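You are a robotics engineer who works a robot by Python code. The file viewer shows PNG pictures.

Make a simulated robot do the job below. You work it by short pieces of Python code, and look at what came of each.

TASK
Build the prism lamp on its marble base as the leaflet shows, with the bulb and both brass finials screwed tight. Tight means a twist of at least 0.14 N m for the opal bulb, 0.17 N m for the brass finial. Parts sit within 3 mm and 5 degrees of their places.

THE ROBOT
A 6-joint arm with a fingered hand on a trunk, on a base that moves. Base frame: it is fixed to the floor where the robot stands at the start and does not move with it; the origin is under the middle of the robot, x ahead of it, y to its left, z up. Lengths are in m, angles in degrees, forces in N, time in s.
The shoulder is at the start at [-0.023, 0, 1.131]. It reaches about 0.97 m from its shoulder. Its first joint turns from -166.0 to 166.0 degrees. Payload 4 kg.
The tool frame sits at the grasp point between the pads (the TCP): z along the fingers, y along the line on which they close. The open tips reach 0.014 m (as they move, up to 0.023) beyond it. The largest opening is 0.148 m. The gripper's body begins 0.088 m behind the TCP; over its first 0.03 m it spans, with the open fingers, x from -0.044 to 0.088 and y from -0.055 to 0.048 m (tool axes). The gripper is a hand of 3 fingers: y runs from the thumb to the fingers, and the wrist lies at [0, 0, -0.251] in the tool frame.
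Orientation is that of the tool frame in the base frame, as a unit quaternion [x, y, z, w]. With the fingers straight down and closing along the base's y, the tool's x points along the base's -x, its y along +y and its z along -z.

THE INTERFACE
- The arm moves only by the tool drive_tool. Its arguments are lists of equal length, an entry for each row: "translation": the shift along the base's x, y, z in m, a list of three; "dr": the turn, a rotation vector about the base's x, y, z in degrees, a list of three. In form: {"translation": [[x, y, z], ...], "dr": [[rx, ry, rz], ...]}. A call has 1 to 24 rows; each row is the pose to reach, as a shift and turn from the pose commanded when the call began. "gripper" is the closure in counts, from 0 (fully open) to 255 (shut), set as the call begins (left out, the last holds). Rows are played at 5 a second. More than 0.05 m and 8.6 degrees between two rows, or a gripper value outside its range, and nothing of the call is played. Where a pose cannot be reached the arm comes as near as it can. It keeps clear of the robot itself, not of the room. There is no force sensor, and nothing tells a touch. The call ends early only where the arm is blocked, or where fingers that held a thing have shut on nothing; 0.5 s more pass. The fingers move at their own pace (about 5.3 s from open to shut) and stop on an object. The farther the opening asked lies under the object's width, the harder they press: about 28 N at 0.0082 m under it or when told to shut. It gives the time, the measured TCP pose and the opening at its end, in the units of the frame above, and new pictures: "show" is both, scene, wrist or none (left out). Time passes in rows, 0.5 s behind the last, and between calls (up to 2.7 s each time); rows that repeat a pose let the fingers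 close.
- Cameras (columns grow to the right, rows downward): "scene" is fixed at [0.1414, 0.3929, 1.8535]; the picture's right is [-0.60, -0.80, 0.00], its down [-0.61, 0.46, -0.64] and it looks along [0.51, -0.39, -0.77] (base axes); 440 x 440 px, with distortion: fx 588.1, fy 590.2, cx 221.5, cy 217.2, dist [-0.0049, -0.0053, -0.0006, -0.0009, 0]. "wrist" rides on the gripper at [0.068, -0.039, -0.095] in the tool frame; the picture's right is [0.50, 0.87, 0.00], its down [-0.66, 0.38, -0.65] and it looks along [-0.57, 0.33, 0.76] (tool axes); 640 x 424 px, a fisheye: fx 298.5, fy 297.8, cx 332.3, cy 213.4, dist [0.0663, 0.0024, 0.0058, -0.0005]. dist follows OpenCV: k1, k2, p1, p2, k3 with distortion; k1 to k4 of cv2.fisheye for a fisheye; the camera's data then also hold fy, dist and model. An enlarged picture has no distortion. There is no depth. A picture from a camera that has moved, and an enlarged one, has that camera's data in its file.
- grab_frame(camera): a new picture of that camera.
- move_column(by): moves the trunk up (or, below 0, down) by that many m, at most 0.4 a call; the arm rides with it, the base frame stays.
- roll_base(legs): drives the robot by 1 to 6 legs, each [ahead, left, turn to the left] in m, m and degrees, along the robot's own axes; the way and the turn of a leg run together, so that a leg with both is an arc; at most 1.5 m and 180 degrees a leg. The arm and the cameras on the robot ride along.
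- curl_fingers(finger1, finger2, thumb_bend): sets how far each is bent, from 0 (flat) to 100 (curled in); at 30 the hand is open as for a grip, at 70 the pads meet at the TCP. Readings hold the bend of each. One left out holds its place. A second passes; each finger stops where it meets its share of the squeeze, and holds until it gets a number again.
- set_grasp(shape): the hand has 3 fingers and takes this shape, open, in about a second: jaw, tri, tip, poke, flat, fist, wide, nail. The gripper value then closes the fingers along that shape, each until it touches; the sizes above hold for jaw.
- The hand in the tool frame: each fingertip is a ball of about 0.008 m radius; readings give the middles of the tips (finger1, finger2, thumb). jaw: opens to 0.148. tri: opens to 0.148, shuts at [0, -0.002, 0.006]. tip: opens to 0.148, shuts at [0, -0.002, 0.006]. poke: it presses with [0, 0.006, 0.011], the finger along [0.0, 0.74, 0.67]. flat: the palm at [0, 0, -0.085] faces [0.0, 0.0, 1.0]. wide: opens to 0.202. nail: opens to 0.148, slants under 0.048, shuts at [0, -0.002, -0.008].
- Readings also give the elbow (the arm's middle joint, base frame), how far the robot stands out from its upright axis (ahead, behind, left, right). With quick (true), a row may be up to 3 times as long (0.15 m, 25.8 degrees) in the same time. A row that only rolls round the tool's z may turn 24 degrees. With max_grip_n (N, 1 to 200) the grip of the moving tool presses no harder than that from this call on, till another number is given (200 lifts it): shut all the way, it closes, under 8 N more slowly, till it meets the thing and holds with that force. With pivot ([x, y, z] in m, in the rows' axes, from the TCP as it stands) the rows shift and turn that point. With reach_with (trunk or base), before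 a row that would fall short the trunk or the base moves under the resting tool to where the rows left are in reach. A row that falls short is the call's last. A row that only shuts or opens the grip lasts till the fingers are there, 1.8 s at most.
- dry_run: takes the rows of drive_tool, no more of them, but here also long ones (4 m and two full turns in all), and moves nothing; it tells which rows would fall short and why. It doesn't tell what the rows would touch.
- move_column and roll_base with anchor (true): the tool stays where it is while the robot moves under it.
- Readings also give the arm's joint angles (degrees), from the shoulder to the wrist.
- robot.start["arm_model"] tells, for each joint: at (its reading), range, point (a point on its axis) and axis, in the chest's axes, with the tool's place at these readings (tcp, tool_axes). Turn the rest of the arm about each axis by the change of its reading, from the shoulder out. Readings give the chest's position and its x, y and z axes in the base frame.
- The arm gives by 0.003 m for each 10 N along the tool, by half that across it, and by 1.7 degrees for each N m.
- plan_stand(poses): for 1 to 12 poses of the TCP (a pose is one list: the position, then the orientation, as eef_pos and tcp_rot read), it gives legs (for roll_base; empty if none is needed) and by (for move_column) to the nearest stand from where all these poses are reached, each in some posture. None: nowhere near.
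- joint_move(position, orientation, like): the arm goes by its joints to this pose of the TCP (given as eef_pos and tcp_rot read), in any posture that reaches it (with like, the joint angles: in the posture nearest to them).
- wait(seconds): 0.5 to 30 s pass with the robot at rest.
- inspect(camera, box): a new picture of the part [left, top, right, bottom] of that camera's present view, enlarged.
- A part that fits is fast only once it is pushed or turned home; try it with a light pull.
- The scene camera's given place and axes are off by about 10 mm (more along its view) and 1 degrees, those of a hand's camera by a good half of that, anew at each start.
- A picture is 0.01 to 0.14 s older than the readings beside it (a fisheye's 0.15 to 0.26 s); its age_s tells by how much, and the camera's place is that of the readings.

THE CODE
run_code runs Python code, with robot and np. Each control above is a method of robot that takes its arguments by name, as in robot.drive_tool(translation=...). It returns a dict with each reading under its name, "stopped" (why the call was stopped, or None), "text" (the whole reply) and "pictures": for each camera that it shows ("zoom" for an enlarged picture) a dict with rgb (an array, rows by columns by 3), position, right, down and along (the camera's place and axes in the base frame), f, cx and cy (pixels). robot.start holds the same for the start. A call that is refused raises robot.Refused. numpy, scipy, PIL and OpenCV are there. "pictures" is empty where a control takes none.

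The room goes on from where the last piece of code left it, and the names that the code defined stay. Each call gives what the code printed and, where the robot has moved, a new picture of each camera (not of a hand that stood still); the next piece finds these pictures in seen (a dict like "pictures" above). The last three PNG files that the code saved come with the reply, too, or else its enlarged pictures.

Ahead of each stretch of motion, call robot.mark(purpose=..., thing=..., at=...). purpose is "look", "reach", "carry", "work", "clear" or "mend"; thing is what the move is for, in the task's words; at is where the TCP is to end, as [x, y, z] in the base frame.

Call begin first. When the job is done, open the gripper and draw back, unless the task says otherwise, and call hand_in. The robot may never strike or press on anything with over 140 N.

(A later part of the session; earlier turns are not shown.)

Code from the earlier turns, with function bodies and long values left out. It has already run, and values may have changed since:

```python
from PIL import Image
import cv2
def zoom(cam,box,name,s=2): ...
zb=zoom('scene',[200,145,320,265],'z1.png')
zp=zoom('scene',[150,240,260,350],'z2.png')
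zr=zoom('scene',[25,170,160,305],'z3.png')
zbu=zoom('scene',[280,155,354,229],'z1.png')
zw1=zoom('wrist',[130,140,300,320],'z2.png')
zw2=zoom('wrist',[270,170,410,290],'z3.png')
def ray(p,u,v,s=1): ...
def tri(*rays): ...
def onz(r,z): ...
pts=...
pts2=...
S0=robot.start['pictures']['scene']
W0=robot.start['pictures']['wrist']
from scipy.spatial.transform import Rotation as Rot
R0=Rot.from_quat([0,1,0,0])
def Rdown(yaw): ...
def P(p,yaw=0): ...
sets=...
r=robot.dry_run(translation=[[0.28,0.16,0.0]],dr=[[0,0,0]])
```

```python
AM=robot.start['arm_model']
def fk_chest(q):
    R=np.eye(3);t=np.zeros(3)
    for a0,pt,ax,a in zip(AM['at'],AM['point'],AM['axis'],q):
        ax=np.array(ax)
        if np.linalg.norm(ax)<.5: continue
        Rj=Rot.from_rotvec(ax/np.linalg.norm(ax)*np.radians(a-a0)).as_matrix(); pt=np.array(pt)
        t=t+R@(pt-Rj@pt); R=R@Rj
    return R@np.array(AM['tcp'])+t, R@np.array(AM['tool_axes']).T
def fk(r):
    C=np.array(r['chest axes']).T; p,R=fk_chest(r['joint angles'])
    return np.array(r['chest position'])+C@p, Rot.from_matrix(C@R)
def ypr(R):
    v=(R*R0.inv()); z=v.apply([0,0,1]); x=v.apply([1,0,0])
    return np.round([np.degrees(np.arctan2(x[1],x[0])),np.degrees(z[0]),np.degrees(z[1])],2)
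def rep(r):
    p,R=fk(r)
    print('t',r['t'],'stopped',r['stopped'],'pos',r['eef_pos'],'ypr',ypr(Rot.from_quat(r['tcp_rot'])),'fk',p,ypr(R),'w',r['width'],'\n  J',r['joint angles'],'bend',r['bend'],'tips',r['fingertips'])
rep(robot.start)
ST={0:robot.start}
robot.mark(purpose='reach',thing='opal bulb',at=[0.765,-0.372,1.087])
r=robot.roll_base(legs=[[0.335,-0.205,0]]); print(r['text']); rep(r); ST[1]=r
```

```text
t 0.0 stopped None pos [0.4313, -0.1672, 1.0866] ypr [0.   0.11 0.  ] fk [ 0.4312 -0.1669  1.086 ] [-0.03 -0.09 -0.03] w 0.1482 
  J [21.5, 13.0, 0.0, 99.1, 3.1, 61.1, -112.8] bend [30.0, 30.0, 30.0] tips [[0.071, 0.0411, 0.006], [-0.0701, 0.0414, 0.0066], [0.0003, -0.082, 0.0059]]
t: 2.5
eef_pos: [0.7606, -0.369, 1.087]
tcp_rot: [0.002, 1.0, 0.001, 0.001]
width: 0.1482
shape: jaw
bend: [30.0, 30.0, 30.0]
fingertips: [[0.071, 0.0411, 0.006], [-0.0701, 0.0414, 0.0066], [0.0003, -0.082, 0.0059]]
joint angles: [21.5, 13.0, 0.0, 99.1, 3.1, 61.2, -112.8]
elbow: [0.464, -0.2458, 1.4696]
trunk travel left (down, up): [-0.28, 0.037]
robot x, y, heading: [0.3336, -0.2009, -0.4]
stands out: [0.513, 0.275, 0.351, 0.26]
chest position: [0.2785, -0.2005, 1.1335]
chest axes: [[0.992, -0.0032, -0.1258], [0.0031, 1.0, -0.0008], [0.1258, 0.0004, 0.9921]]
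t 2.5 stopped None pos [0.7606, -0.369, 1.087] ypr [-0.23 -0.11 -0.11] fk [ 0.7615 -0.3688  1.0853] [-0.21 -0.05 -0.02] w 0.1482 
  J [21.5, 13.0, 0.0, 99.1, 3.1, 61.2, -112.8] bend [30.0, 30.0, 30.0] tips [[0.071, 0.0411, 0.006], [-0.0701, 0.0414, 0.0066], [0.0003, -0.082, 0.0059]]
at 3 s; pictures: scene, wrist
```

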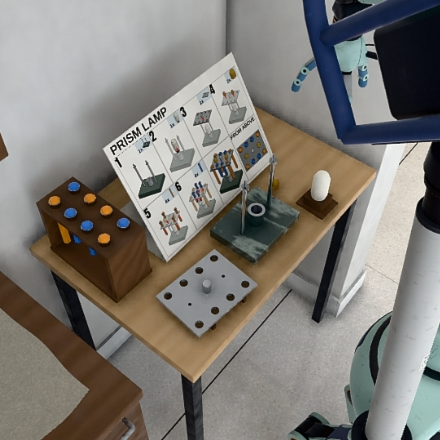

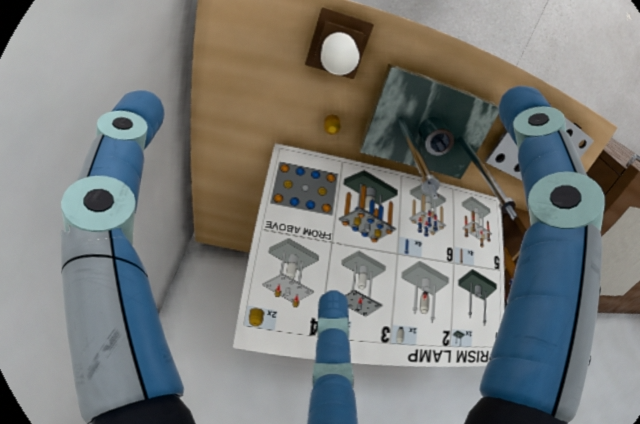

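```python
W1=seen['wrist'];S1=seen['scene']
print({a:b for a,b in W1.items() if a!='rgb'})
w1a=zoom('wrist',[350,55,530,235],'z1.png')
w1b=zoom('wrist',[280,0,420,145],'z2.png')
w1c=zoom('wrist',[460,100,640,330],'z3.png')
w1d=zoom('wrist',[230,135,400,370],'z0.png')
w1e=zoom('wrist',[340,160,520,375],'z00.png')
for n,p in (('z1.png',w1a),('z2.png',w1b),('z3.png',w1c)): Image.fromarray(p['rgb']).resize((1280,1280),Image.LANCZOS).save(n)
```

```text
{'position': array([ 0.6934, -0.4072,  1.18  ]), 'right': array([-0.498 ,  0.8672, -0.0005]), 'down': array([0.6546, 0.3763, 0.6556]), 'along': array([ 0.5687,  0.3261, -0.7551]), 'f': 298.5, 'cx': 332.3, 'cy': 213.4, 'fy': 297.8, 'dist': array([ 0.0663,  0.0024,  0.0058, -0.0005]), 'model': 'fisheye', 'age_s': 0.23}
at 3 s; pictures: z1.png, z2.png, z3.png
```

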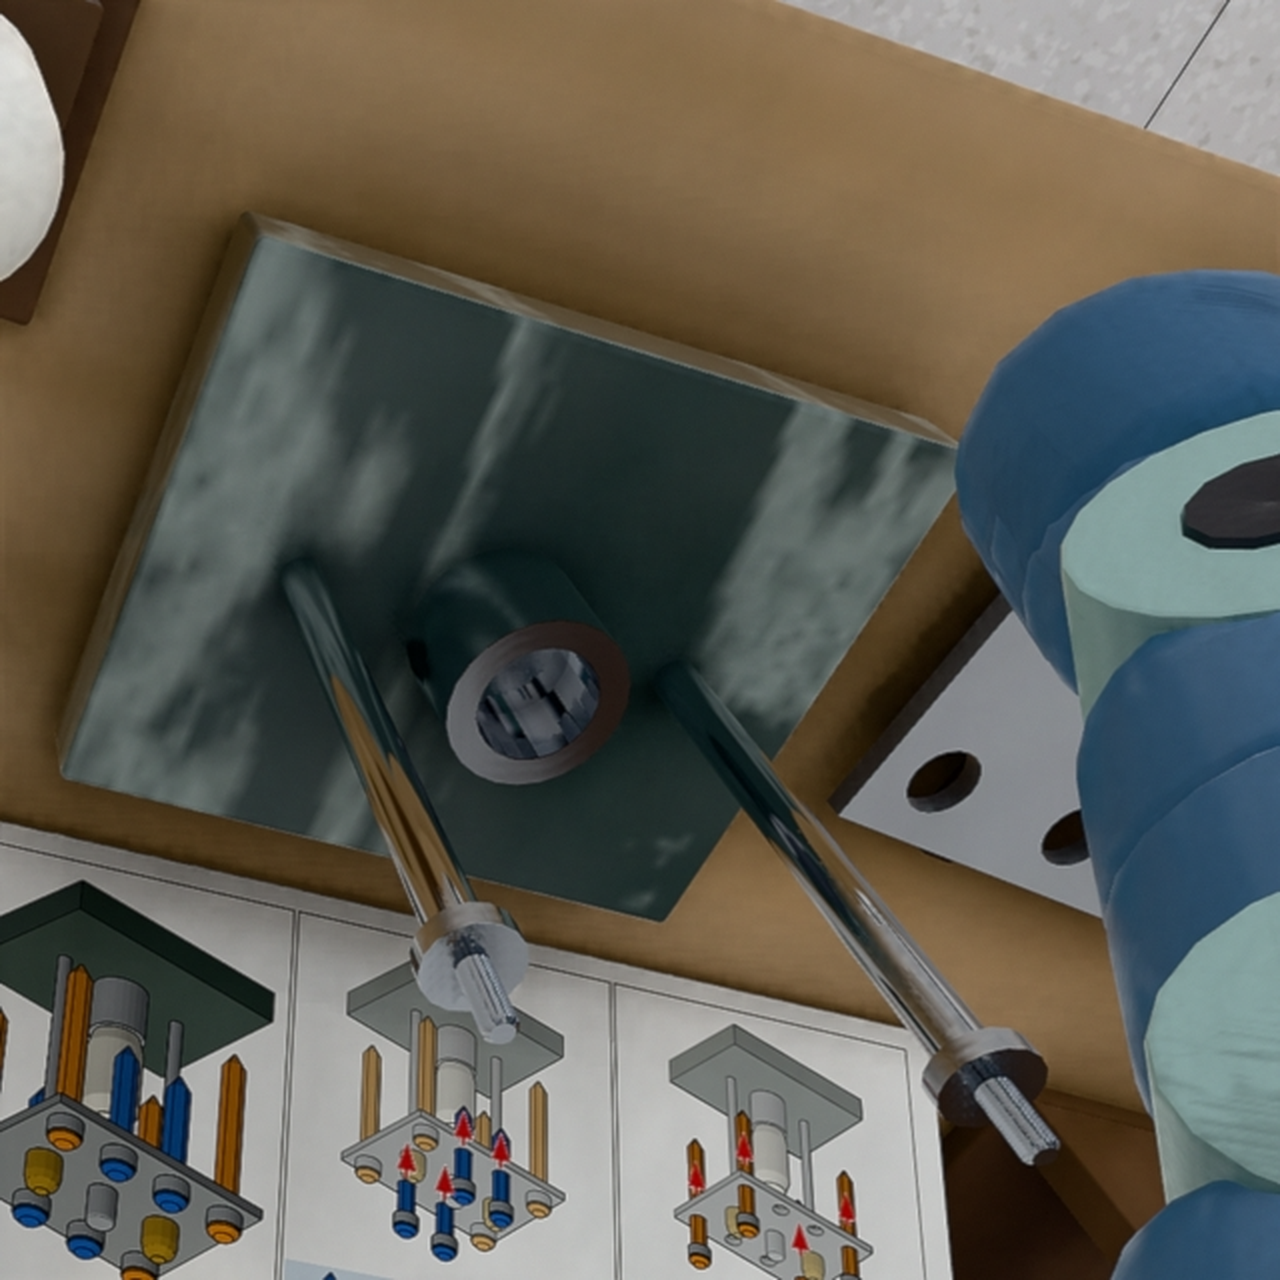

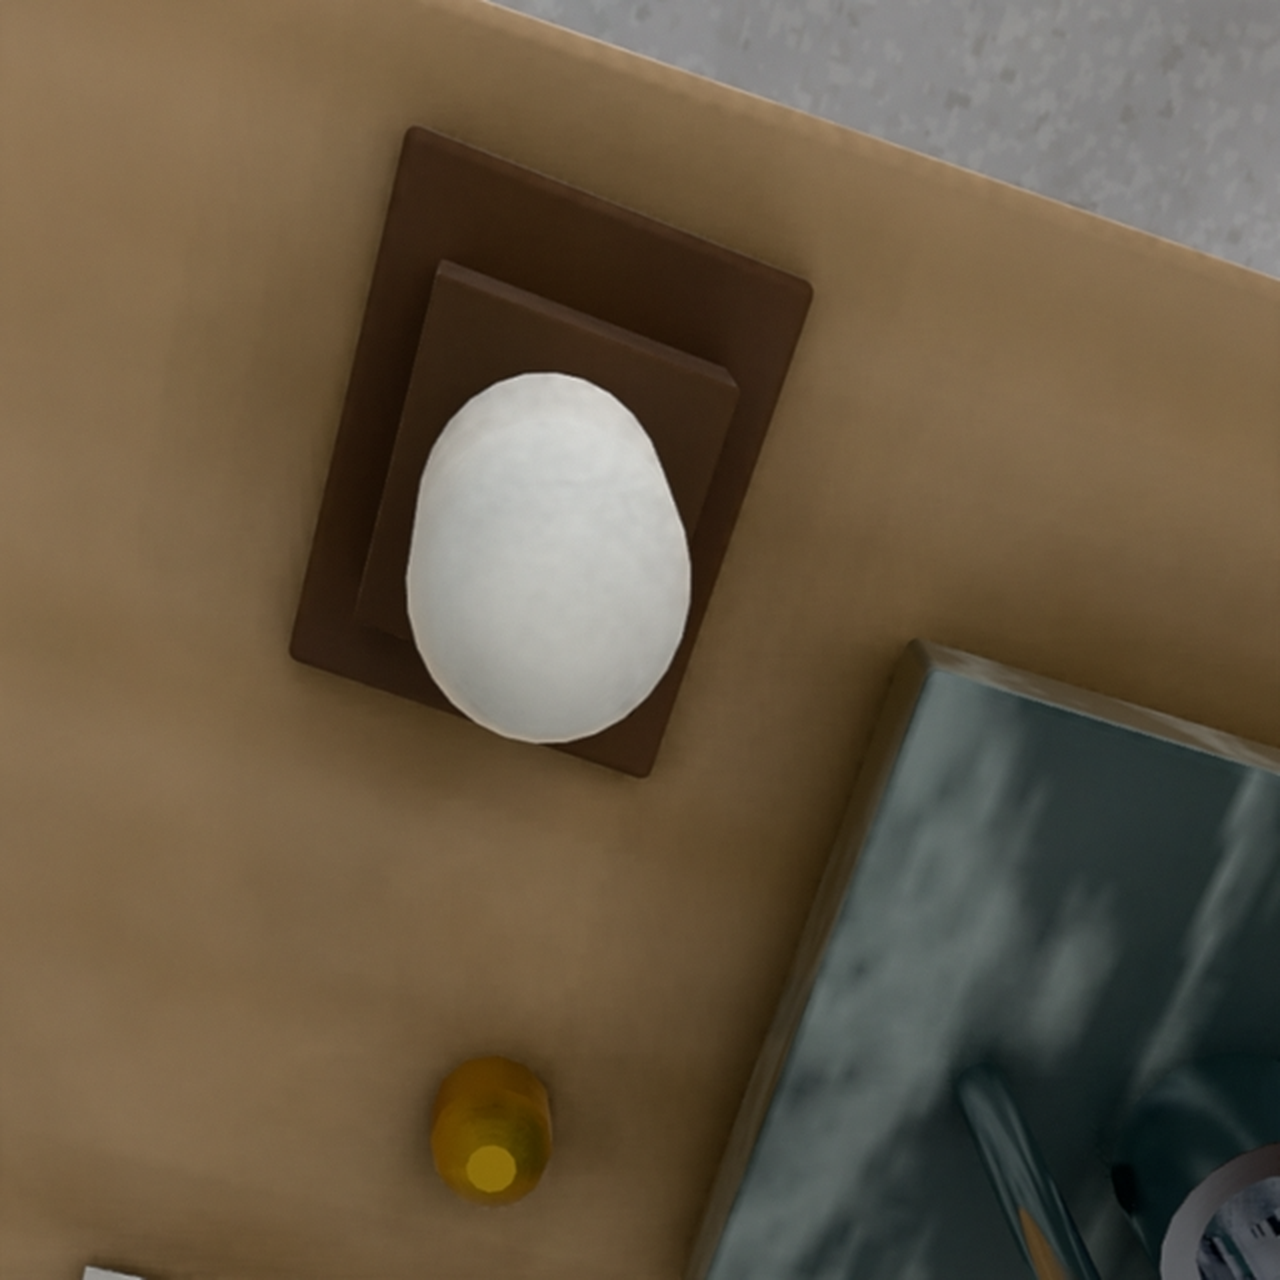

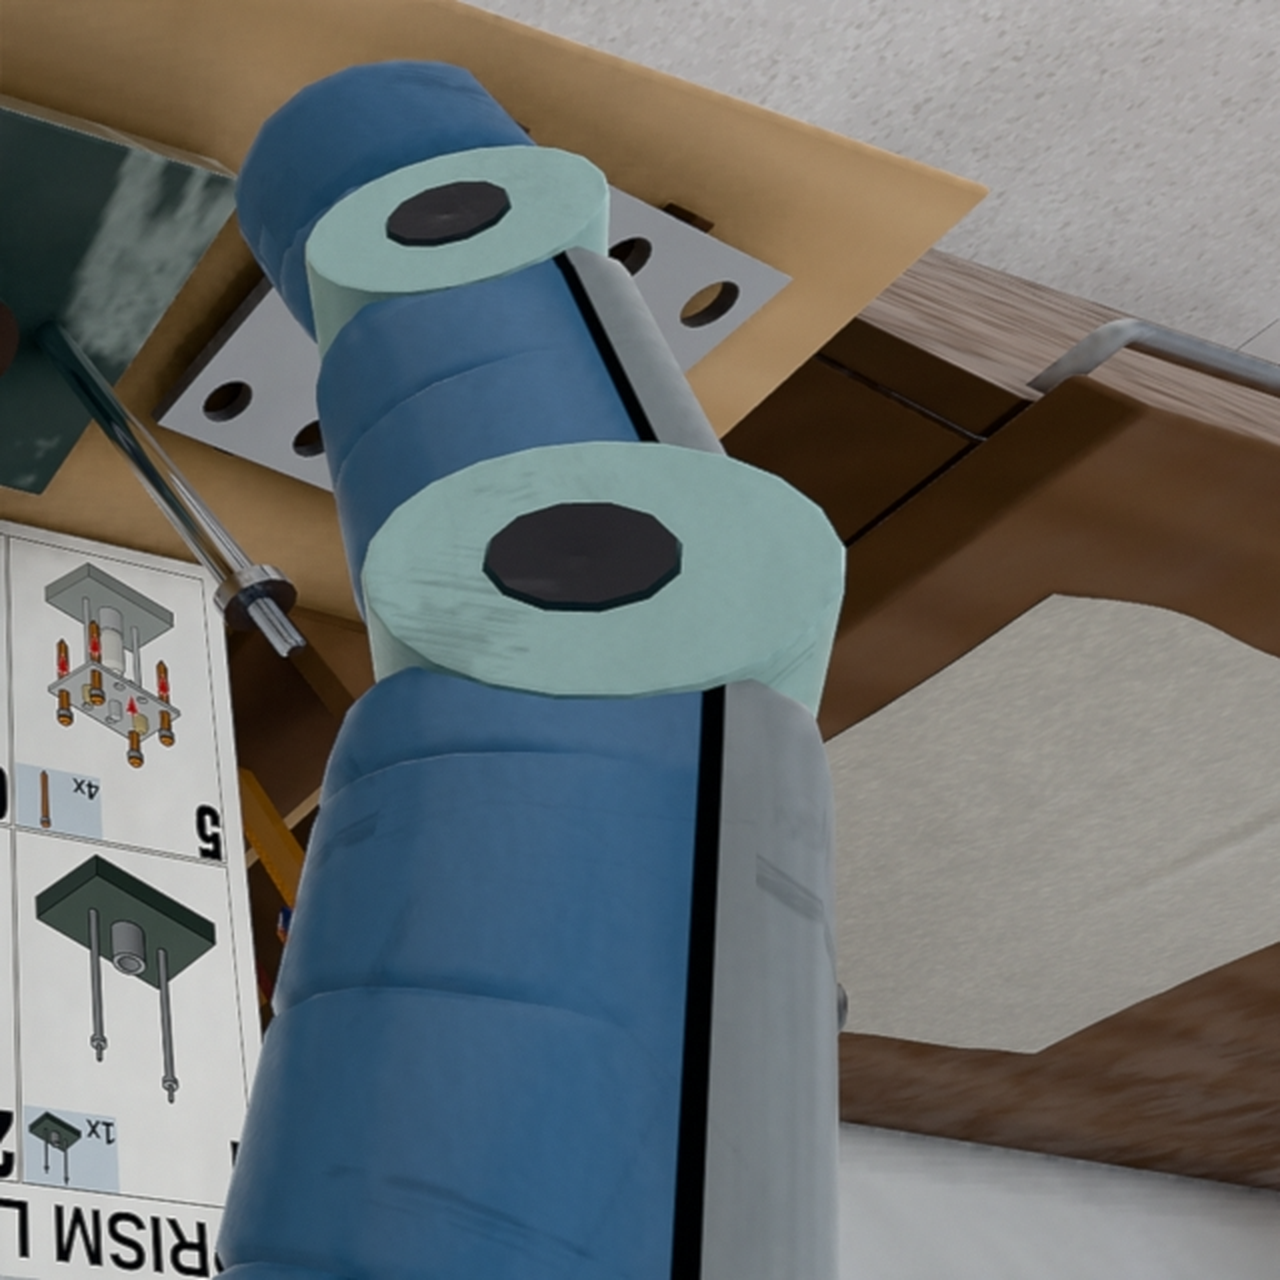

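```python
Image.fromarray(W0['rgb'][180:424,400:640]).resize((960,976),Image.LANCZOS).save('z1.png')
z=zoom('wrist',[170,140,320,300],'z2.png',1)
z=zoom('scene',[80,160,154,234],'z3.png')
```

```text
at 3 s; pictures: z1.png, z2.png, z3.png
```

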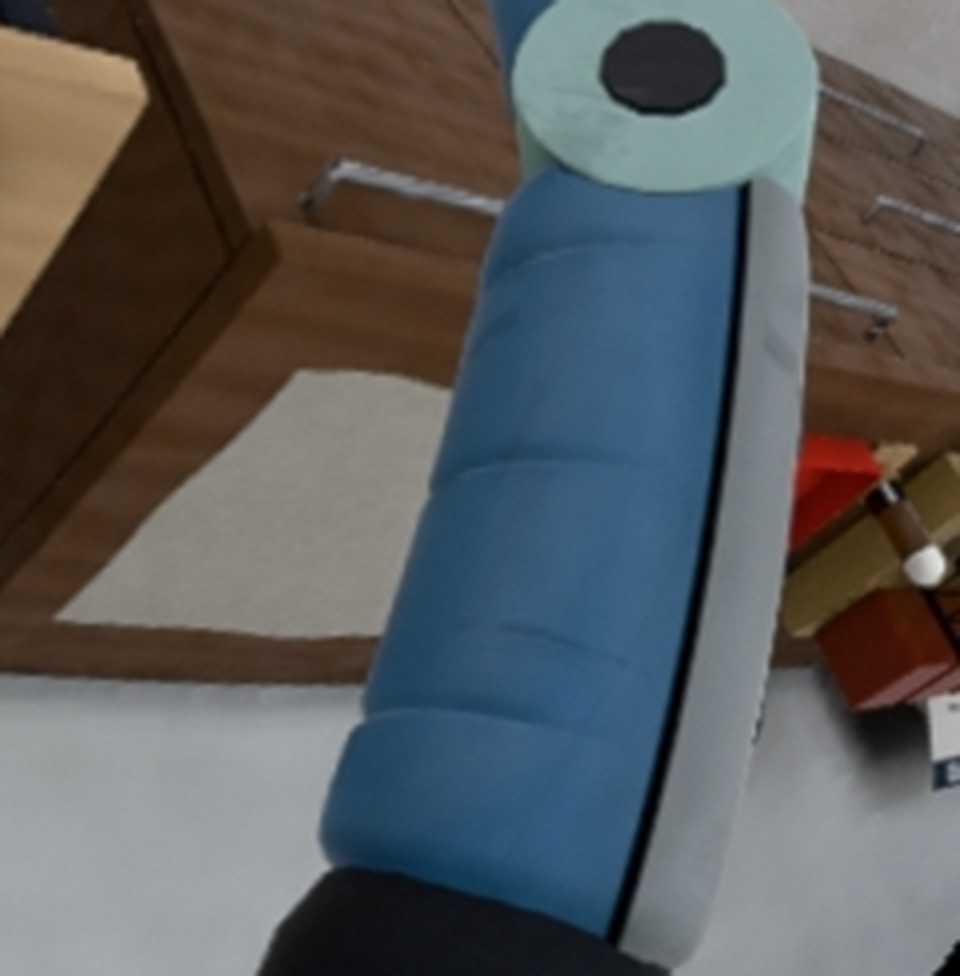

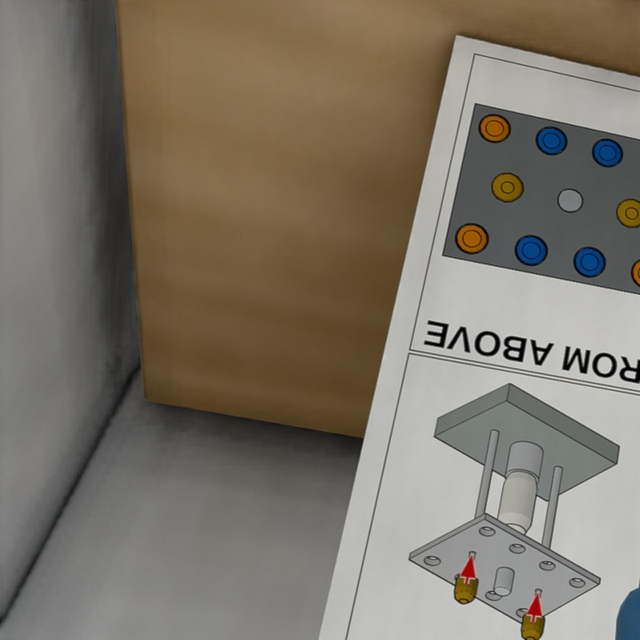

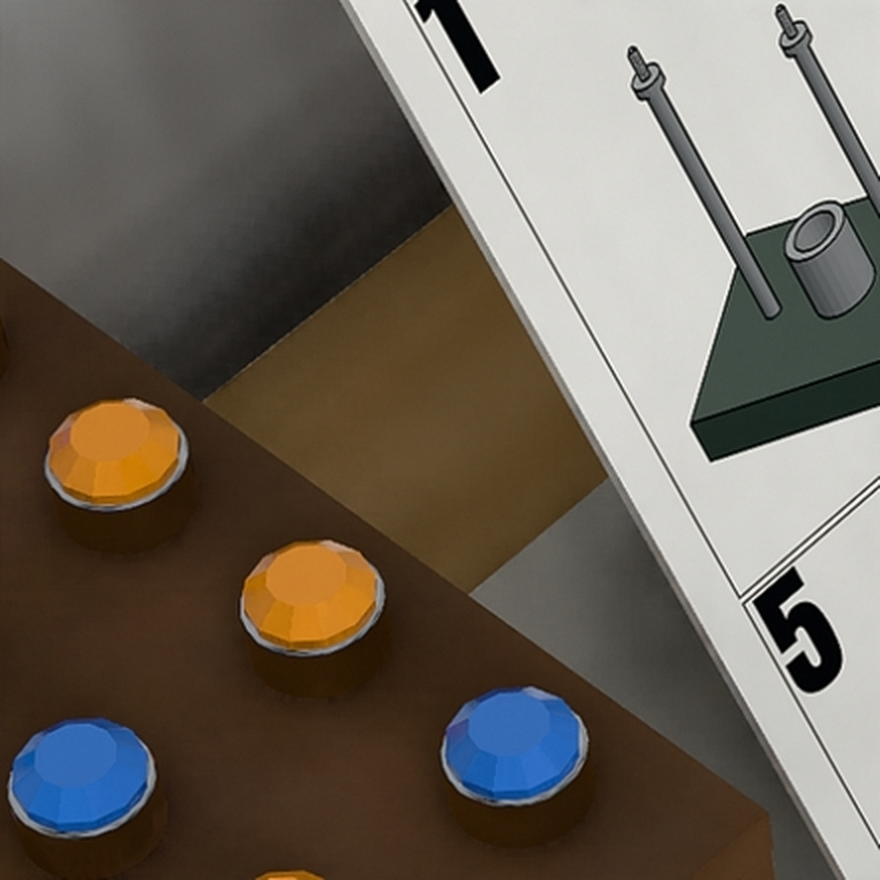

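```python
from scipy.optimize import least_squares
def Rc(p):
    M=np.array([p['right'],p['down'],p['along']],float).T
    U,_,Vt=np.linalg.svd(M); return U@Vt
CAL={'w':np.zeros(6),'s':np.zeros(6)}; STN={}
def tag(p,cam,st): p['cam']=cam;p['st']=st;p['R0']=Rc(p); return p
def campose(p,cal=None,stn=None):
    cal=CAL if cal is None else cal; stn=STN if stn is None else stn
    c=cal[p['cam']]; R=p['R0']; o=np.array(p['position'],float)+R@c[3:]; R=R@Rot.from_rotvec(c[:3]).as_matrix()
    if p['cam']=='w' and p['st'] in stn:
        s=stn[p['st']]; R=Rot.from_rotvec(s[:3]).as_matrix()@R; o=o+s[3:]
    return R,o
def proj(p,X,cal=None,stn=None,pose=None):
    R,o=campose(p,cal,stn) if pose is None else pose; Y=(np.atleast_2d(X)-o)@R
    x=Y[:,0]/Y[:,2];y=Y[:,1]/Y[:,2]
    if p.get('model')=='fisheye':
        rr=np.hypot(Y[:,0],Y[:,1])+1e-12;th=np.arctan2(rr,Y[:,2]);k=p['dist'];td=th*(1+k[0]*th**2+k[1]*th**4+k[2]*th**6+k[3]*th**8);x=Y[:,0]/rr*td;y=Y[:,1]/rr*td
    elif p.get('model')=='radial':
        k=p['dist'];r2=x*x+y*y;f=1+k[0]*r2+k[1]*r2**2;x,y=x*f+2*k[2]*x*y+k[3]*(r2+2*x*x),y*f+k[2]*(r2+2*y*y)+2*k[3]*x*y
    return np.c_[p['f']*x+p['cx'],p.get('fy',p['f'])*y+p['cy']]
def cray(p,u,v,s=1):
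    R,o=campose(p); q=dict(p);q['position']=o;q['right'],q['down'],q['along']=R.T
    return ray(q,u,v,s)
for p in (zb,zp,zr,zbu,S0): tag(p,'s',0)
for p in (zw1,zw2,W0): tag(p,'w',0)
for p in (w1a,w1b,w1c,w1d,w1e,W1): tag(p,'w',1)
CUR=[1]
def zoom(cam,box,name=None,s=2):
    p=robot.inspect(camera=cam,box=[int(round(b)) for b in box])['pictures']['zoom']
    if name:
        im=Image.fromarray(p['rgb']); im.resize((im.width*s,im.height*s),Image.LANCZOS).save(name)
    return tag(p,cam[0],CUR[0])
OBS=[] # name,pic,uv,sigma px
def ob(n,p,u,v,s=2,sig=1.0): OBS.append((n,p,np.array([(u+.5)/s-.5,(v+.5)/s-.5]),sig))
for k,(a,b) in pts.items():
    if k!='fin': ob(k,zb,*a);ob(k,zw1,*b)
for k,(a,b) in pts2.items(): ob(k,zp,*a);ob(k,zw2,*b)
for k,a,b in [('H1',(511,147),(257,733)),('H2',(392,243),(459,786)),('H3',(269,343),(653,837)),('H4',(142,446),(840,886)),('H5',(761,353),(400,410)),('H6',(643,456),(621,476)),('H7',(519,563),(833,539)),('H8',(392,674),(1037,599))]:
    ob(k,zp,*a,sig=.5);ob(k,zw2,*b,sig=.5)
for k,a in {'studR':(500,1029),'studL':(1041,1152),'sock':(538,702),'baseFR':(263,237),'c1':(840,817),'H1':(943,781),'baseBR':(63,776),'baseBL':(665,920)}.items(): ob(k,w1a,*a)
ob('baseBR',zb,408,303);ob('baseBL',zb,75,621)
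ob('H8',w1c,709,304);ob('c3',w1c,792,276)
PT={}
def ba(verbose=True,sp=0.0004,sr=0.04):
    names=sorted({o[0] for o in OBS}); names=[n for n in names if len({(o[1]['cam'],o[1]['st'] if o[1]['cam']=='w' else 0) for o in OBS if o[0]==n})>1]
    obs=[o for o in OBS if o[0] in names]; idx={n:i for i,n in enumerate(names)}
    sts=sorted({o[1]['st'] for o in obs if o[1]['cam']=='w'})
    X0=np.array([tri(*[cray(o[1],*o[2]) for o in obs if o[0]==n])[0] for n in names])
    groups={}
    for o in obs: groups.setdefault(id(o[1]),[]).append(o)
    G=[(g[0][1],np.array([idx[o[0]] for o in g]),np.array([o[2] for o in g]),np.array([o[3] for o in g])[:,None],[o[0] for o in g]) for g in groups.values()]
    ns=len(sts)
    def un(x): return {'w':x[:6],'s':x[6:12]},{s:x[12+6*i:18+6*i] for i,s in enumerate(sts)},x[12+6*ns:].reshape(-1,3)
    pri=np.r_[[np.radians(.6)]*3,[.005]*3,[np.radians(1)]*3,[.01,.01,.02],([np.radians(sr)]*3+[sp]*3)*ns]
    def f(x):
        cal,stn,X=un(x)
        return np.concatenate([((proj(p,X[i],cal,stn)-uv)/sg).ravel() for p,i,uv,sg,_ in G]+[x[:12+6*ns]/pri])
    x0=np.r_[CAL['w'],CAL['s'],np.concatenate([STN.get(s,np.zeros(6)) for s in sts]),X0.ravel()]
    s=least_squares(f,x0,x_scale=1e-3,loss='soft_l1',f_scale=2,max_nfev=30)
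    cal,stn,X=un(s.x); CAL.update(cal);STN.update(stn);PT.update(dict(zip(names,X)))
    sd=np.sqrt(np.diag(np.linalg.inv(s.jac.T@s.jac)))
    if verbose:
        print('rms',np.sqrt(np.mean(s.fun**2)),'n',len(names))
        for k,o in(('w',0),('s',6)): print(k,np.degrees(cal[k][:3]),cal[k][3:]*1e3,'sd',np.degrees(sd[o:o+3]),sd[o+3:o+6]*1e3)
        for k in stn: print(' st',k,np.round(np.degrees(stn[k][:3]),3),np.round(stn[k][3:]*1e3,2))
        for p,i,uv,sg,nn in G:
            e=(proj(p,X[i])-uv)/sg
            for n,ee in zip(nn,e):
                if np.linalg.norm(ee)>3: print('  out',n,p['cam'],p['st'],ee)
ba()
for k,v in PT.items(): print(k,v)
```

```text
rms 0.3200395812015995 n 23
w [-0.0889 -0.5572  0.108 ] [-0.3014  2.8858  0.3778] sd [0.4285 0.2328 0.1862] [4.7517 4.8972 4.8134]
s [ 0.0867  0.0305 -0.4617] [8.9576 8.1946 6.6344] sd [0.2611 0.3772 0.3444] [7.1085 6.5093 5.8429]
 st 0 [-0.017 -0.01   0.005] [0.   0.02 0.06]
 st 1 [ 0.016  0.009 -0.007] [ 0.01 -0.01 -0.05]
H1 [ 0.7551 -0.0625  0.7897]
H2 [ 0.7482 -0.0173  0.7898]
H3 [0.7413 0.0278 0.7897]
H4 [0.7344 0.0729 0.7897]
H5 [ 0.6614 -0.0766  0.7884]
H6 [ 0.6542 -0.0315  0.7888]
H7 [0.6476 0.0138 0.7886]
H8 [0.6406 0.059  0.7885]
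baseBL [ 0.8197 -0.0995  0.7978]
baseBR [ 0.863  -0.267   0.7992]
baseFL [ 0.6944 -0.1313  0.796 ]
baseFLb [ 0.695  -0.1321  0.7736]
baseFR [ 0.7381 -0.2988  0.7977]
c1 [ 0.7753 -0.0781  0.7904]
c2 [0.749  0.0942 0.7893]
c3 [0.6202 0.0744 0.788 ]
c4 [ 0.6465 -0.0977  0.7888]
hL [0.6905 0.0472 0.789 ]
hR [ 0.7054 -0.0508  0.7891]
knob [ 0.6979 -0.0019  0.8142]
sock [ 0.7788 -0.1993  0.8379]
studL [ 0.7656 -0.151   0.973 ]
studR [ 0.7903 -0.2471  0.9736]
at 3 s; pictures: none, as the robot has not moved
```

```python
for k,a,b in [('bs1',(484,612),(739,386)),('bs2',(626,476),(437,275))]:
    ob(k,zbu,*a);ob(k,w1b,*b)
ob('fin',w1b,491,1168);ob('fin',zw1,321,596,sig=2)
ob('baseFR',w1b,933,671)
ba()
for k in ('bs1','bs2','fin'): print(k,PT[k])
print(onz(cray(zbu,283,490,2),PT['bs1'][2]), (onz(cray(zbu,283,490,2),PT['bs1'][2])+PT['bs2'])/2)
def circ(c,r,n=60):
    a=np.linspace(0,2*np.pi,n); return np.array(c)+np.c_[r*np.cos(a),r*np.sin(a),0*a]
def draw(p,curves,name,s=2,col=(255,0,0)):
    im=np.array(Image.fromarray(p['rgb']).resize((p['rgb'].shape[1]*s,p['rgb'].shape[0]*s),Image.LANCZOS))
    for c in curves:
        uv=(proj(p,c)+.5)*s-.5
        if np.abs(uv).max()>1e5: continue
        if len(uv)==1: cv2.drawMarker(im,tuple(int(round(x)) for x in uv[0]),col,cv2.MARKER_CROSS,12,1)
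        else: cv2.polylines(im,[np.round(uv*16).astype(np.int32)],False,col,1,cv2.LINE_AA,4)
    Image.fromarray(im).save(name)
bc=(onz(cray(zbu,283,490,2),PT['bs1'][2])+PT['bs2'])/2
cs=[circ([bc[0],bc[1],z],r) for z,r in((0.82,0.019),(0.86,0.019),(0.875,0.01))]
draw(zbu,cs,'z1.png');draw(w1b,cs,'z2.png',1)
```

```text
rms 0.33737000055060046 n 26
w [-0.0523 -0.5615  0.0991] [-0.1684  2.9475  0.4851] sd [0.421  0.2227 0.1844] [4.7408 4.9089 4.8146]
s [ 0.0528 -0.0062 -0.4936] [9.7793 7.7378 6.9205] sd [0.2441 0.3688 0.326 ] [6.9668 6.4269 5.7915]
 st 0 [-0.017 -0.01   0.005] [0.   0.02 0.06]
 st 1 [ 0.016  0.009 -0.007] [ 0.01 -0.02 -0.05]
bs1 [ 0.7208 -0.3503  0.7977]
bs2 [ 0.7314 -0.3982  0.7974]
fin [ 0.8536 -0.3199  0.7953]
[ 0.7692 -0.3398  0.7977] [ 0.7503 -0.369   0.7976]
at 3 s; pictures: z1.png, z2.png
```

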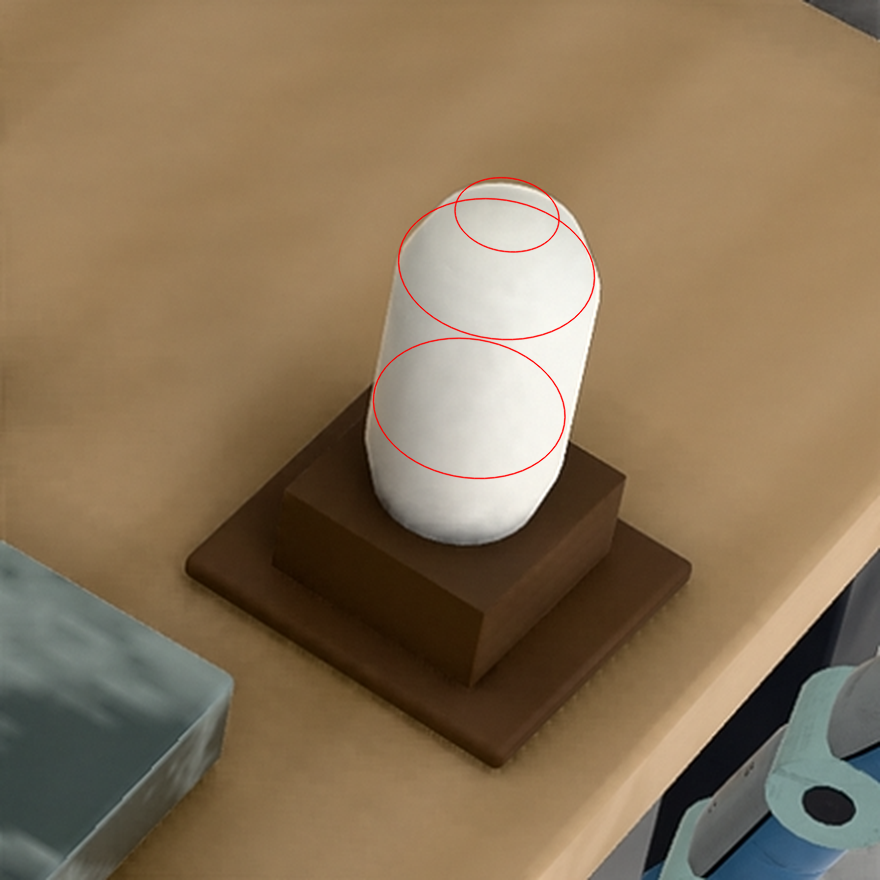

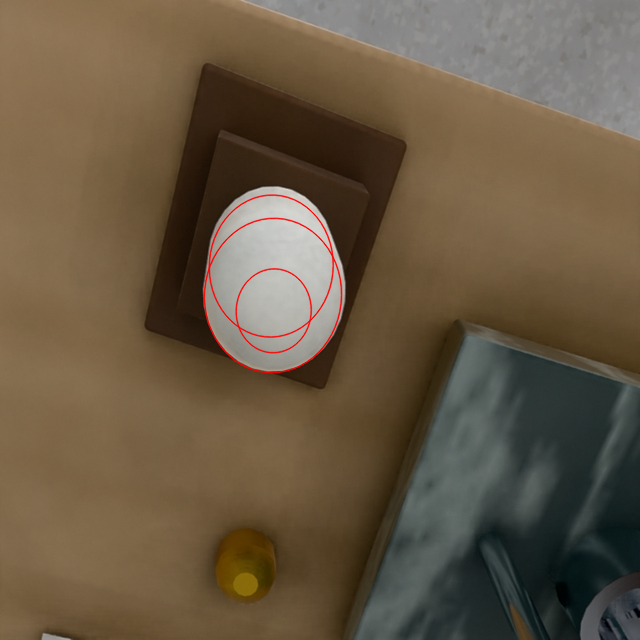

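```python
from scipy.interpolate import PchipInterpolator
CMD={'p':np.array([0.7612,-0.3685,1.0862]),'R':Rdown(-0.23),'yaw':-0.23}
LOG=[]
def play(ps,Rs,**kw):
    tr=[(np.array(p)-CMD['p']).tolist() for p in ps]
    dr=[np.degrees((R*CMD['R'].inv()).as_rotvec()).tolist() for R in Rs]
    if kw.pop('dry',False):
        r=robot.dry_run(translation=tr,dr=dr); print(r['text']); return r
    r=robot.drive_tool(translation=tr,dr=dr,**kw)
    CMD['p']=np.array(ps[-1],float);CMD['R']=Rs[-1];CUR[0]+=1;ST[CUR[0]]=r;r['cmd']=(CMD['p'].copy(),CMD['R'])
    print('st',CUR[0],'cmd',CMD['p'],ypr(CMD['R']));rep(r)
    extra=[l for l in r['text'].split('\n') if l.split(':')[0] not in robot.start]
    if extra: print('  EXTRA',extra)
    return r
def Rt(yaw,tilt=(0,0)):
    # tilt: lean of the tool's up axis toward +x,+y in degrees
    return Rot.from_rotvec(np.radians([-tilt[1],tilt[0],0]))*Rdown(yaw)
def path(wps,v=0.03,w=7.5,blend=0.04,nmin=1):
    # wps: [x,y,z,yaw] ; rounded corners, eased speed
    P_=[np.r_[CMD['p'],CMD['yaw']]]+[np.array(x,float) for x in wps]
    sc=np.array([1,1,1,v/w]); pts=[P_[0]]
    for i in range(1,len(P_)-1):
        a,b,c=P_[i-1],P_[i],P_[i+1]; la=np.linalg.norm((b-a)[:3])+1e-9; lc=np.linalg.norm((c-b)[:3])+1e-9
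        bl=blend[i-1] if hasattr(blend,'__len__') else blend
        s=b+(a-b)*min(.5,bl/la); e=b+(c-b)*min(.5,bl/lc)
        pts+=[(1-t)**2*s+2*t*(1-t)*b+t*t*e for t in np.linspace(0,1,12)]
    pts=np.array(pts+[P_[-1]]); d=np.diff(pts,axis=0)
    L=np.r_[0,np.cumsum(np.maximum(np.linalg.norm(d[:,:3],axis=1)/v,np.abs(d[:,3])/w)+1e-9)]
    n=max(nmin,int(np.ceil(L[-1])))
    while True:
        wt=np.minimum(1,np.minimum(np.arange(1,n+1),np.arange(n,0,-1))/2.5) if n>2 else np.ones(n)
        if wt.sum()/wt.max()>=L[-1]-1e-6: break
        n+=1
    s=np.cumsum(wt)/wt.sum()*L[-1]
    return np.array([np.interp(s,L,pts[:,k]) for k in range(4)]).T
def go(wps,v=0.03,w=7.5,blend=0.04,nmin=1,hold=0,tilt=None,**kw):
    rows=path(wps,v,w,blend,nmin); t0=ypr(CMD['R'])[1:]; t1=t0 if tilt is None else np.array(tilt,float)
    n=len(rows); ts=[t0+(t1-t0)*(i+1)/n for i in range(n)]+[t1]*hold; rows=list(rows)+[rows[-1]]*hold
    assert len(rows)<=24,len(rows)
    dry=kw.get('dry',False)
    r=play([x[:3] for x in rows],[Rt(x[3],t) for x,t in zip(rows,ts)],**kw)
    if not dry: CMD['yaw']=rows[-1][3]
    return r
def gw(w): return int(round(255*(1-w/0.148)))
robot.mark(purpose='reach',thing='opal bulb',at=[0.7503,-0.369,0.855])
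r=go([[0.7503,-0.369,0.912,44.4]],v=0.016,tilt=(0,0),gripper=gw(0.06))
```

```text
st 2 cmd [ 0.7503 -0.369   0.912 ] [44.4  0.   0. ]
t 5.6 stopped None pos [0.7524, -0.3703, 0.9117] ypr [44.31  0.21  0.09] fk [ 0.7533 -0.3711  0.9139] [44.24  0.1   0.19] w 0.0596 
  J [20.8, 27.1, 0.0, 110.1, 4.0, 36.1, -158.3] bend [54.0, 54.0, 54.0] tips [[0.0336, 0.019, 0.0066], [-0.0335, 0.0191, 0.0057], [-0.0001, -0.037, 0.0057]]
  EXTRA ["joints allow a turn about the tool's z of: [330.0, -10.0]"]
at 6 s; pictures: scene, wrist
```

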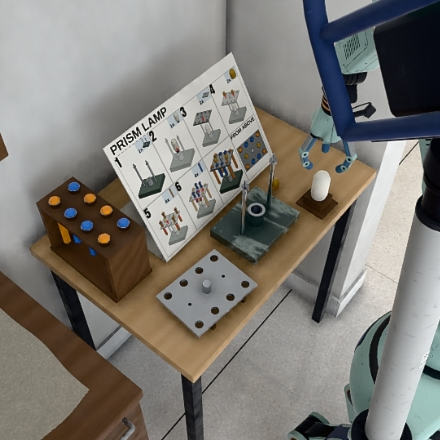

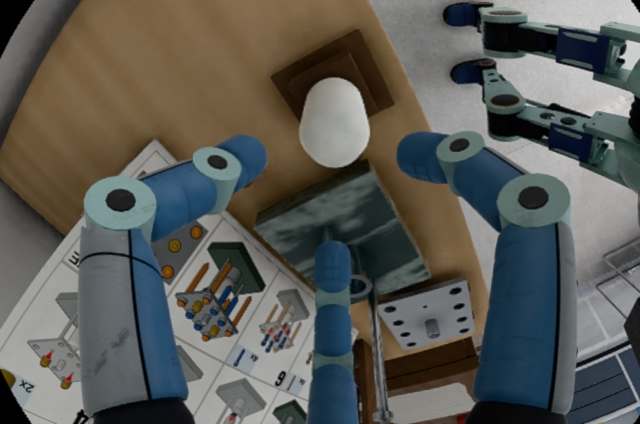

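```python
print(r['text'])
W2=tag(seen['wrist'],'w',2);print({a:b for a,b in W2.items() if a!='rgb'})
s2a=zoom('scene',[290,115,370,195],'z1.png')
w2a=zoom('wrist',[370,265,490,360],'z2.png')
w2b=zoom('wrist',[245,20,435,250],'z3.png')
w2c=zoom('wrist',[150,200,320,400])
```

```text
t: 5.6
eef_pos: [0.7524, -0.3703, 0.9117]
tcp_rot: [-0.377, 0.926, 0.0, -0.002]
width: 0.0596
shape: jaw
bend: [54.0, 54.0, 54.0]
fingertips: [[0.0336, 0.019, 0.0066], [-0.0335, 0.0191, 0.0057], [-0.0001, -0.037, 0.0057]]
joint angles: [20.8, 27.1, 0.0, 110.1, 4.0, 36.1, -158.3]
elbow: [0.5414, -0.2776, 1.4193]
joints allow a turn about the tool's z of: [330.0, -10.0]
trunk travel left (down, up): [-0.28, 0.037]
robot x, y, heading: [0.3325, -0.2008, -0.1]
stands out: [0.481, 0.274, 0.35, 0.272]
chest position: [0.2801, -0.2029, 1.1361]
chest axes: [[0.992, -0.0031, -0.1266], [0.0031, 1.0, 0.0], [0.1266, -0.0004, 0.992]]
{'position': array([ 0.7317, -0.4442,  1.0062]), 'right': array([-0.9626,  0.2709,  0.0016]), 'down': array([0.2068, 0.7305, 0.6508]), 'along': array([ 0.1752,  0.6269, -0.7592]), 'f': 298.5, 'cx': 332.3, 'cy': 213.4, 'fy': 297.8, 'dist': array([ 0.0663,  0.0024,  0.0058, -0.0005]), 'model': 'fisheye', 'age_s': 0.203, 'cam': 'w', 'st': 2, 'R0': array([[-0.9626,  0.2067,  0.1752],
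       [ 0.271 ,  0.7305,  0.6268],
       [ 0.0016,  0.6509, -0.7592]])}
at 6 s; pictures: z1.png, z2.png, z3.png
```

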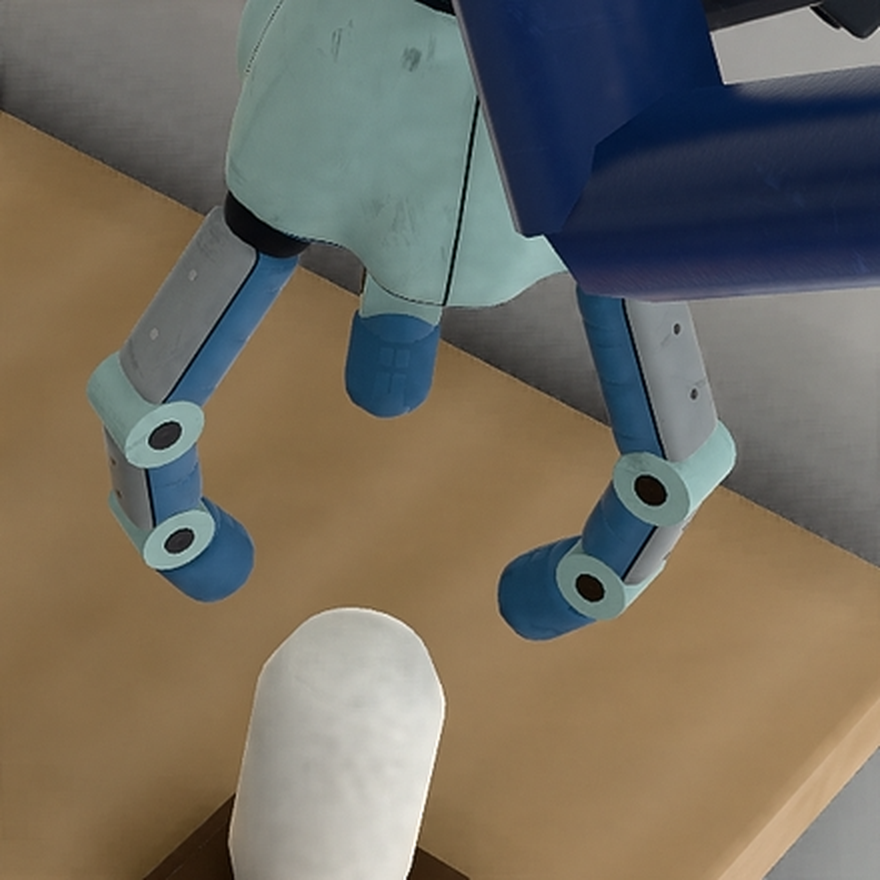

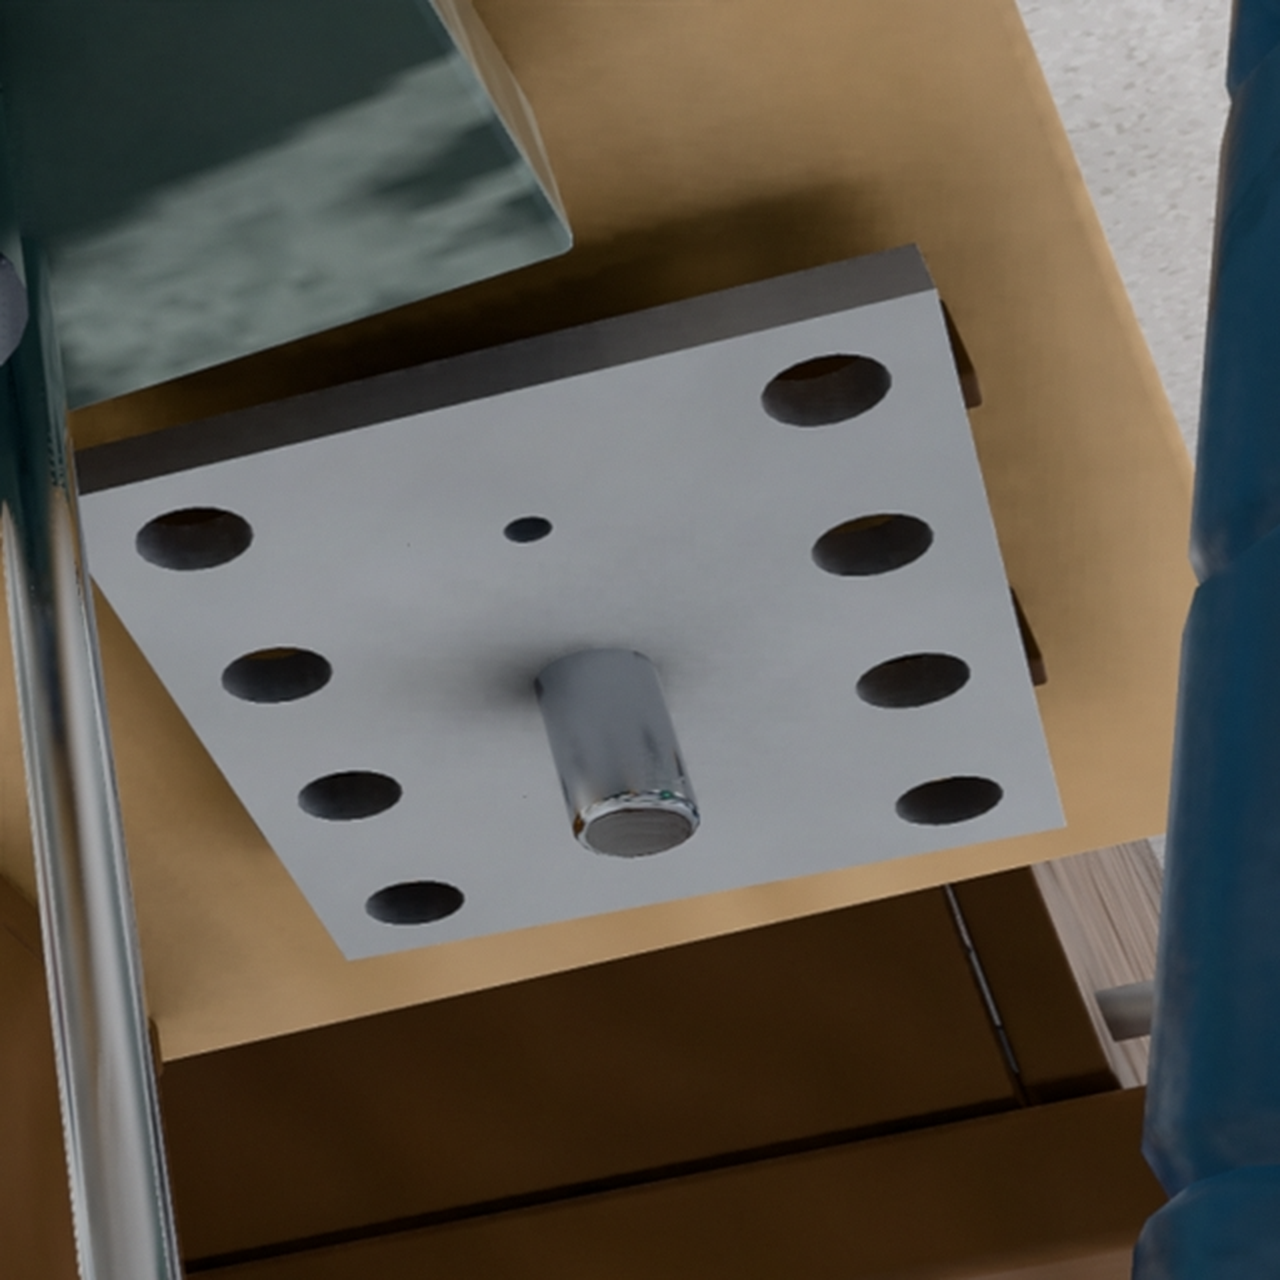

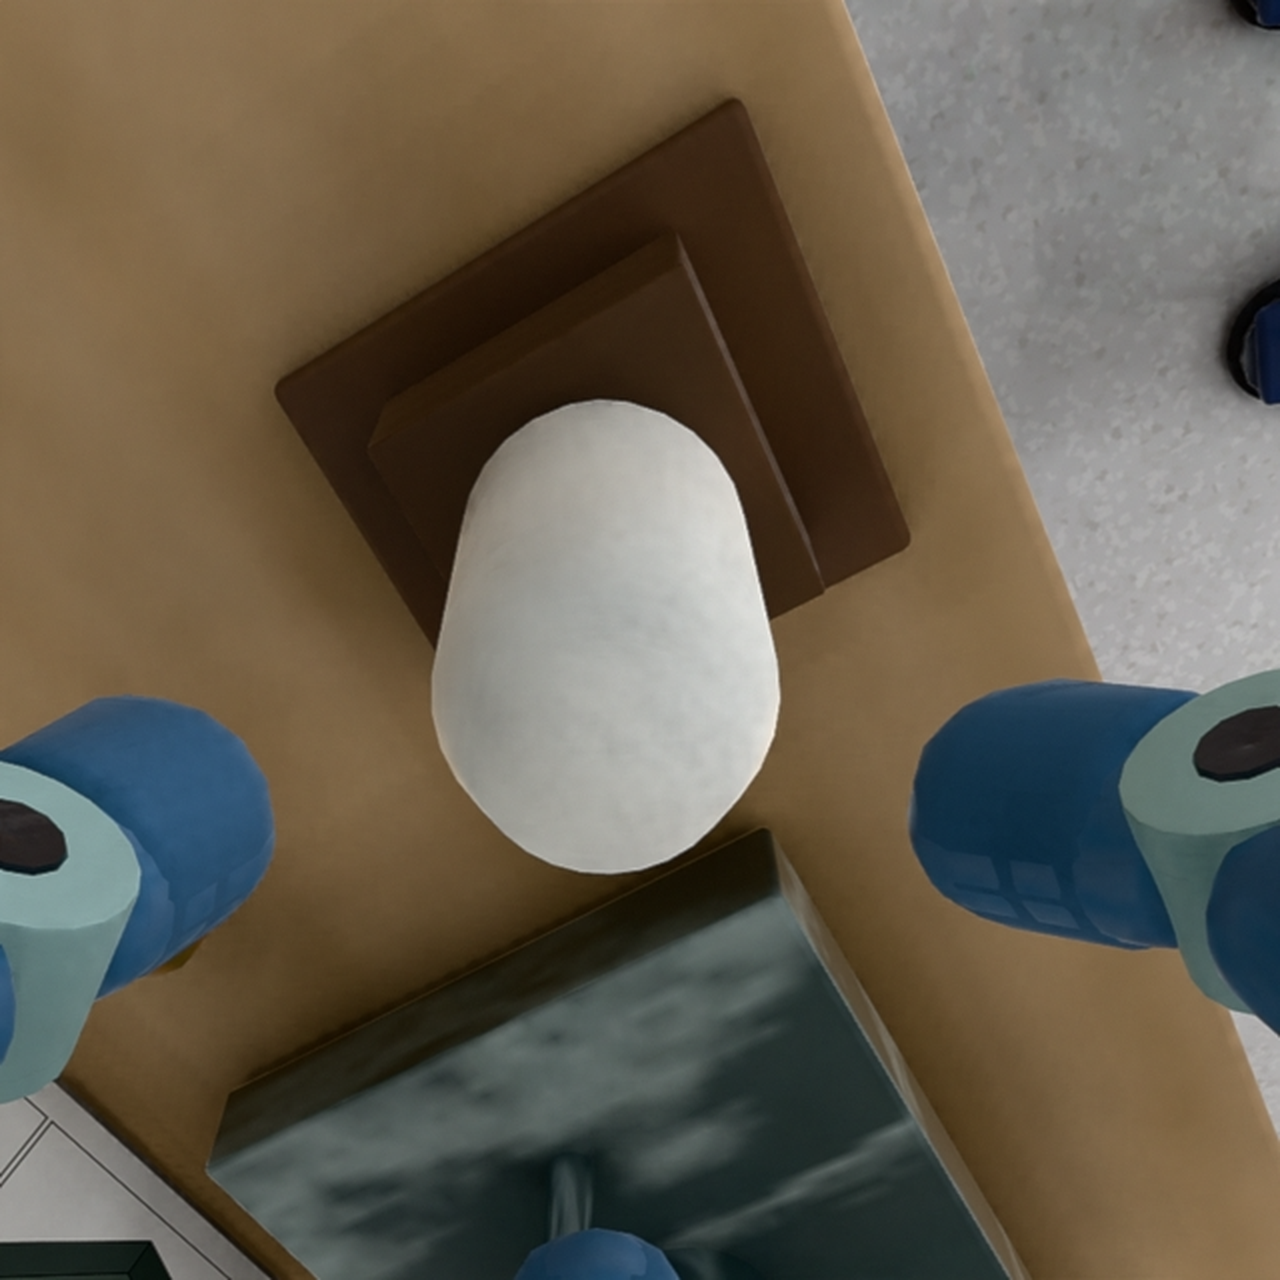

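```python
for k,a in {'H1':(194,538),'H2':(277,674),'H3':(350,795),'H4':(415,902),'H5':(826,389),'H6':(872,544),'H7':(913,680),'H8':(949,800),'hR':(528,529),'c4':(937,288),'c3':(1066,826),'c2':(348,961),'knob':(638,831),'baseFL':(571,246)}.items(): ob(k,w2a,*a,sig=.7 if k[0] in'Hh' else 1.5)
for k,a in {'bs1':(823,593),'bs2':(683,264),'baseFR':(782,892),'baseBR':(208,1168)}.items(): ob(k,w2b,*a,sig=1.5)
ba(sp=0.001,sr=0.15)
for k in ('studR','studL','sock','bs1','bs2','knob','H1','H8','fin'): print(k,PT[k])
# nominal camera in tool
th=np.arccos(0.7565);c30,s30=np.cos(np.pi/6),.5
Rct=np.array([[s30,c30,0],[-np.cos(th)*c30,np.cos(th)*s30,-np.sin(th)],[-np.sin(th)*c30,np.sin(th)*s30,np.cos(th)]]).T
for st,W in ((0,W0),(1,W1),(2,W2)):
    Rtool=Rot.from_quat(ST[st]['tcp_rot']).as_matrix()
    print(st,Rtool.T@(W['position']-ST[st]['eef_pos']),np.degrees(Rot.from_matrix(Rct.T@Rtool.T@W['R0']).as_rotvec()))
g=robot.grab_frame(camera='wrist'); print(g['text']); print({a:b for a,b in g['pictures']['wrist'].items() if a!='rgb'})
w2d=zoom('wrist',[75,120,280,250],'z1.png',1)
w2e=zoom('wrist',[385,115,585,245],'z2.png',1)
w2f=zoom('wrist',[280,230,400,424],'z3.png',1)
```

```text
rms 0.4180748930585245 n 26
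w [ 0.2209 -0.5201  0.0541] [0.0663 6.3898 3.6245] sd [0.2446 0.2241 0.2167] [2.2626 4.0445 4.3235]
s [-0.1519  0.0908 -0.6968] [3.8716 4.2268 6.476 ] sd [0.2505 0.2623 0.251 ] [5.8686 6.1251 6.2827]
 st 0 [-0.051 -0.002 -0.027] [-0.44  0.29  0.07]
 st 1 [ 0.048  0.044 -0.03 ] [ 0.74 -0.45 -1.19]
 st 2 [ 0.012 -0.044  0.036] [-0.23  0.17  1.14]
studR [ 0.7941 -0.2448  0.9709]
studL [ 0.7692 -0.1485  0.9702]
sock [ 0.7818 -0.1972  0.8348]
bs1 [ 0.7238 -0.3486  0.7952]
bs2 [ 0.7342 -0.3966  0.7952]
knob [0.7001 0.0004 0.8114]
H1 [ 0.7576 -0.0603  0.7863]
H8 [0.6426 0.0613 0.7854]
fin [ 0.8565 -0.3183  0.7926]
0 [ 0.0693 -0.0395 -0.0928] [-0.1149  0.0303 -0.1401]
1 [ 0.0669 -0.0383 -0.0932] [ 0.0343  0.0084 -0.1194]
2 [ 0.0668 -0.0383 -0.0943] [ 0.0964 -0.0837 -0.0371]
taken
{'position': array([ 0.7317, -0.4442,  1.0062]), 'right': array([-0.9626,  0.2709,  0.0016]), 'down': array([0.2068, 0.7305, 0.6508]), 'along': array([ 0.1752,  0.6269, -0.7592]), 'f': 298.5, 'cx': 332.3, 'cy': 213.4, 'fy': 297.8, 'dist': array([ 0.0663,  0.0024,  0.0058, -0.0005]), 'model': 'fisheye', 'age_s': 0.203}
at 6 s; pictures: z1.png, z2.png, z3.png
```

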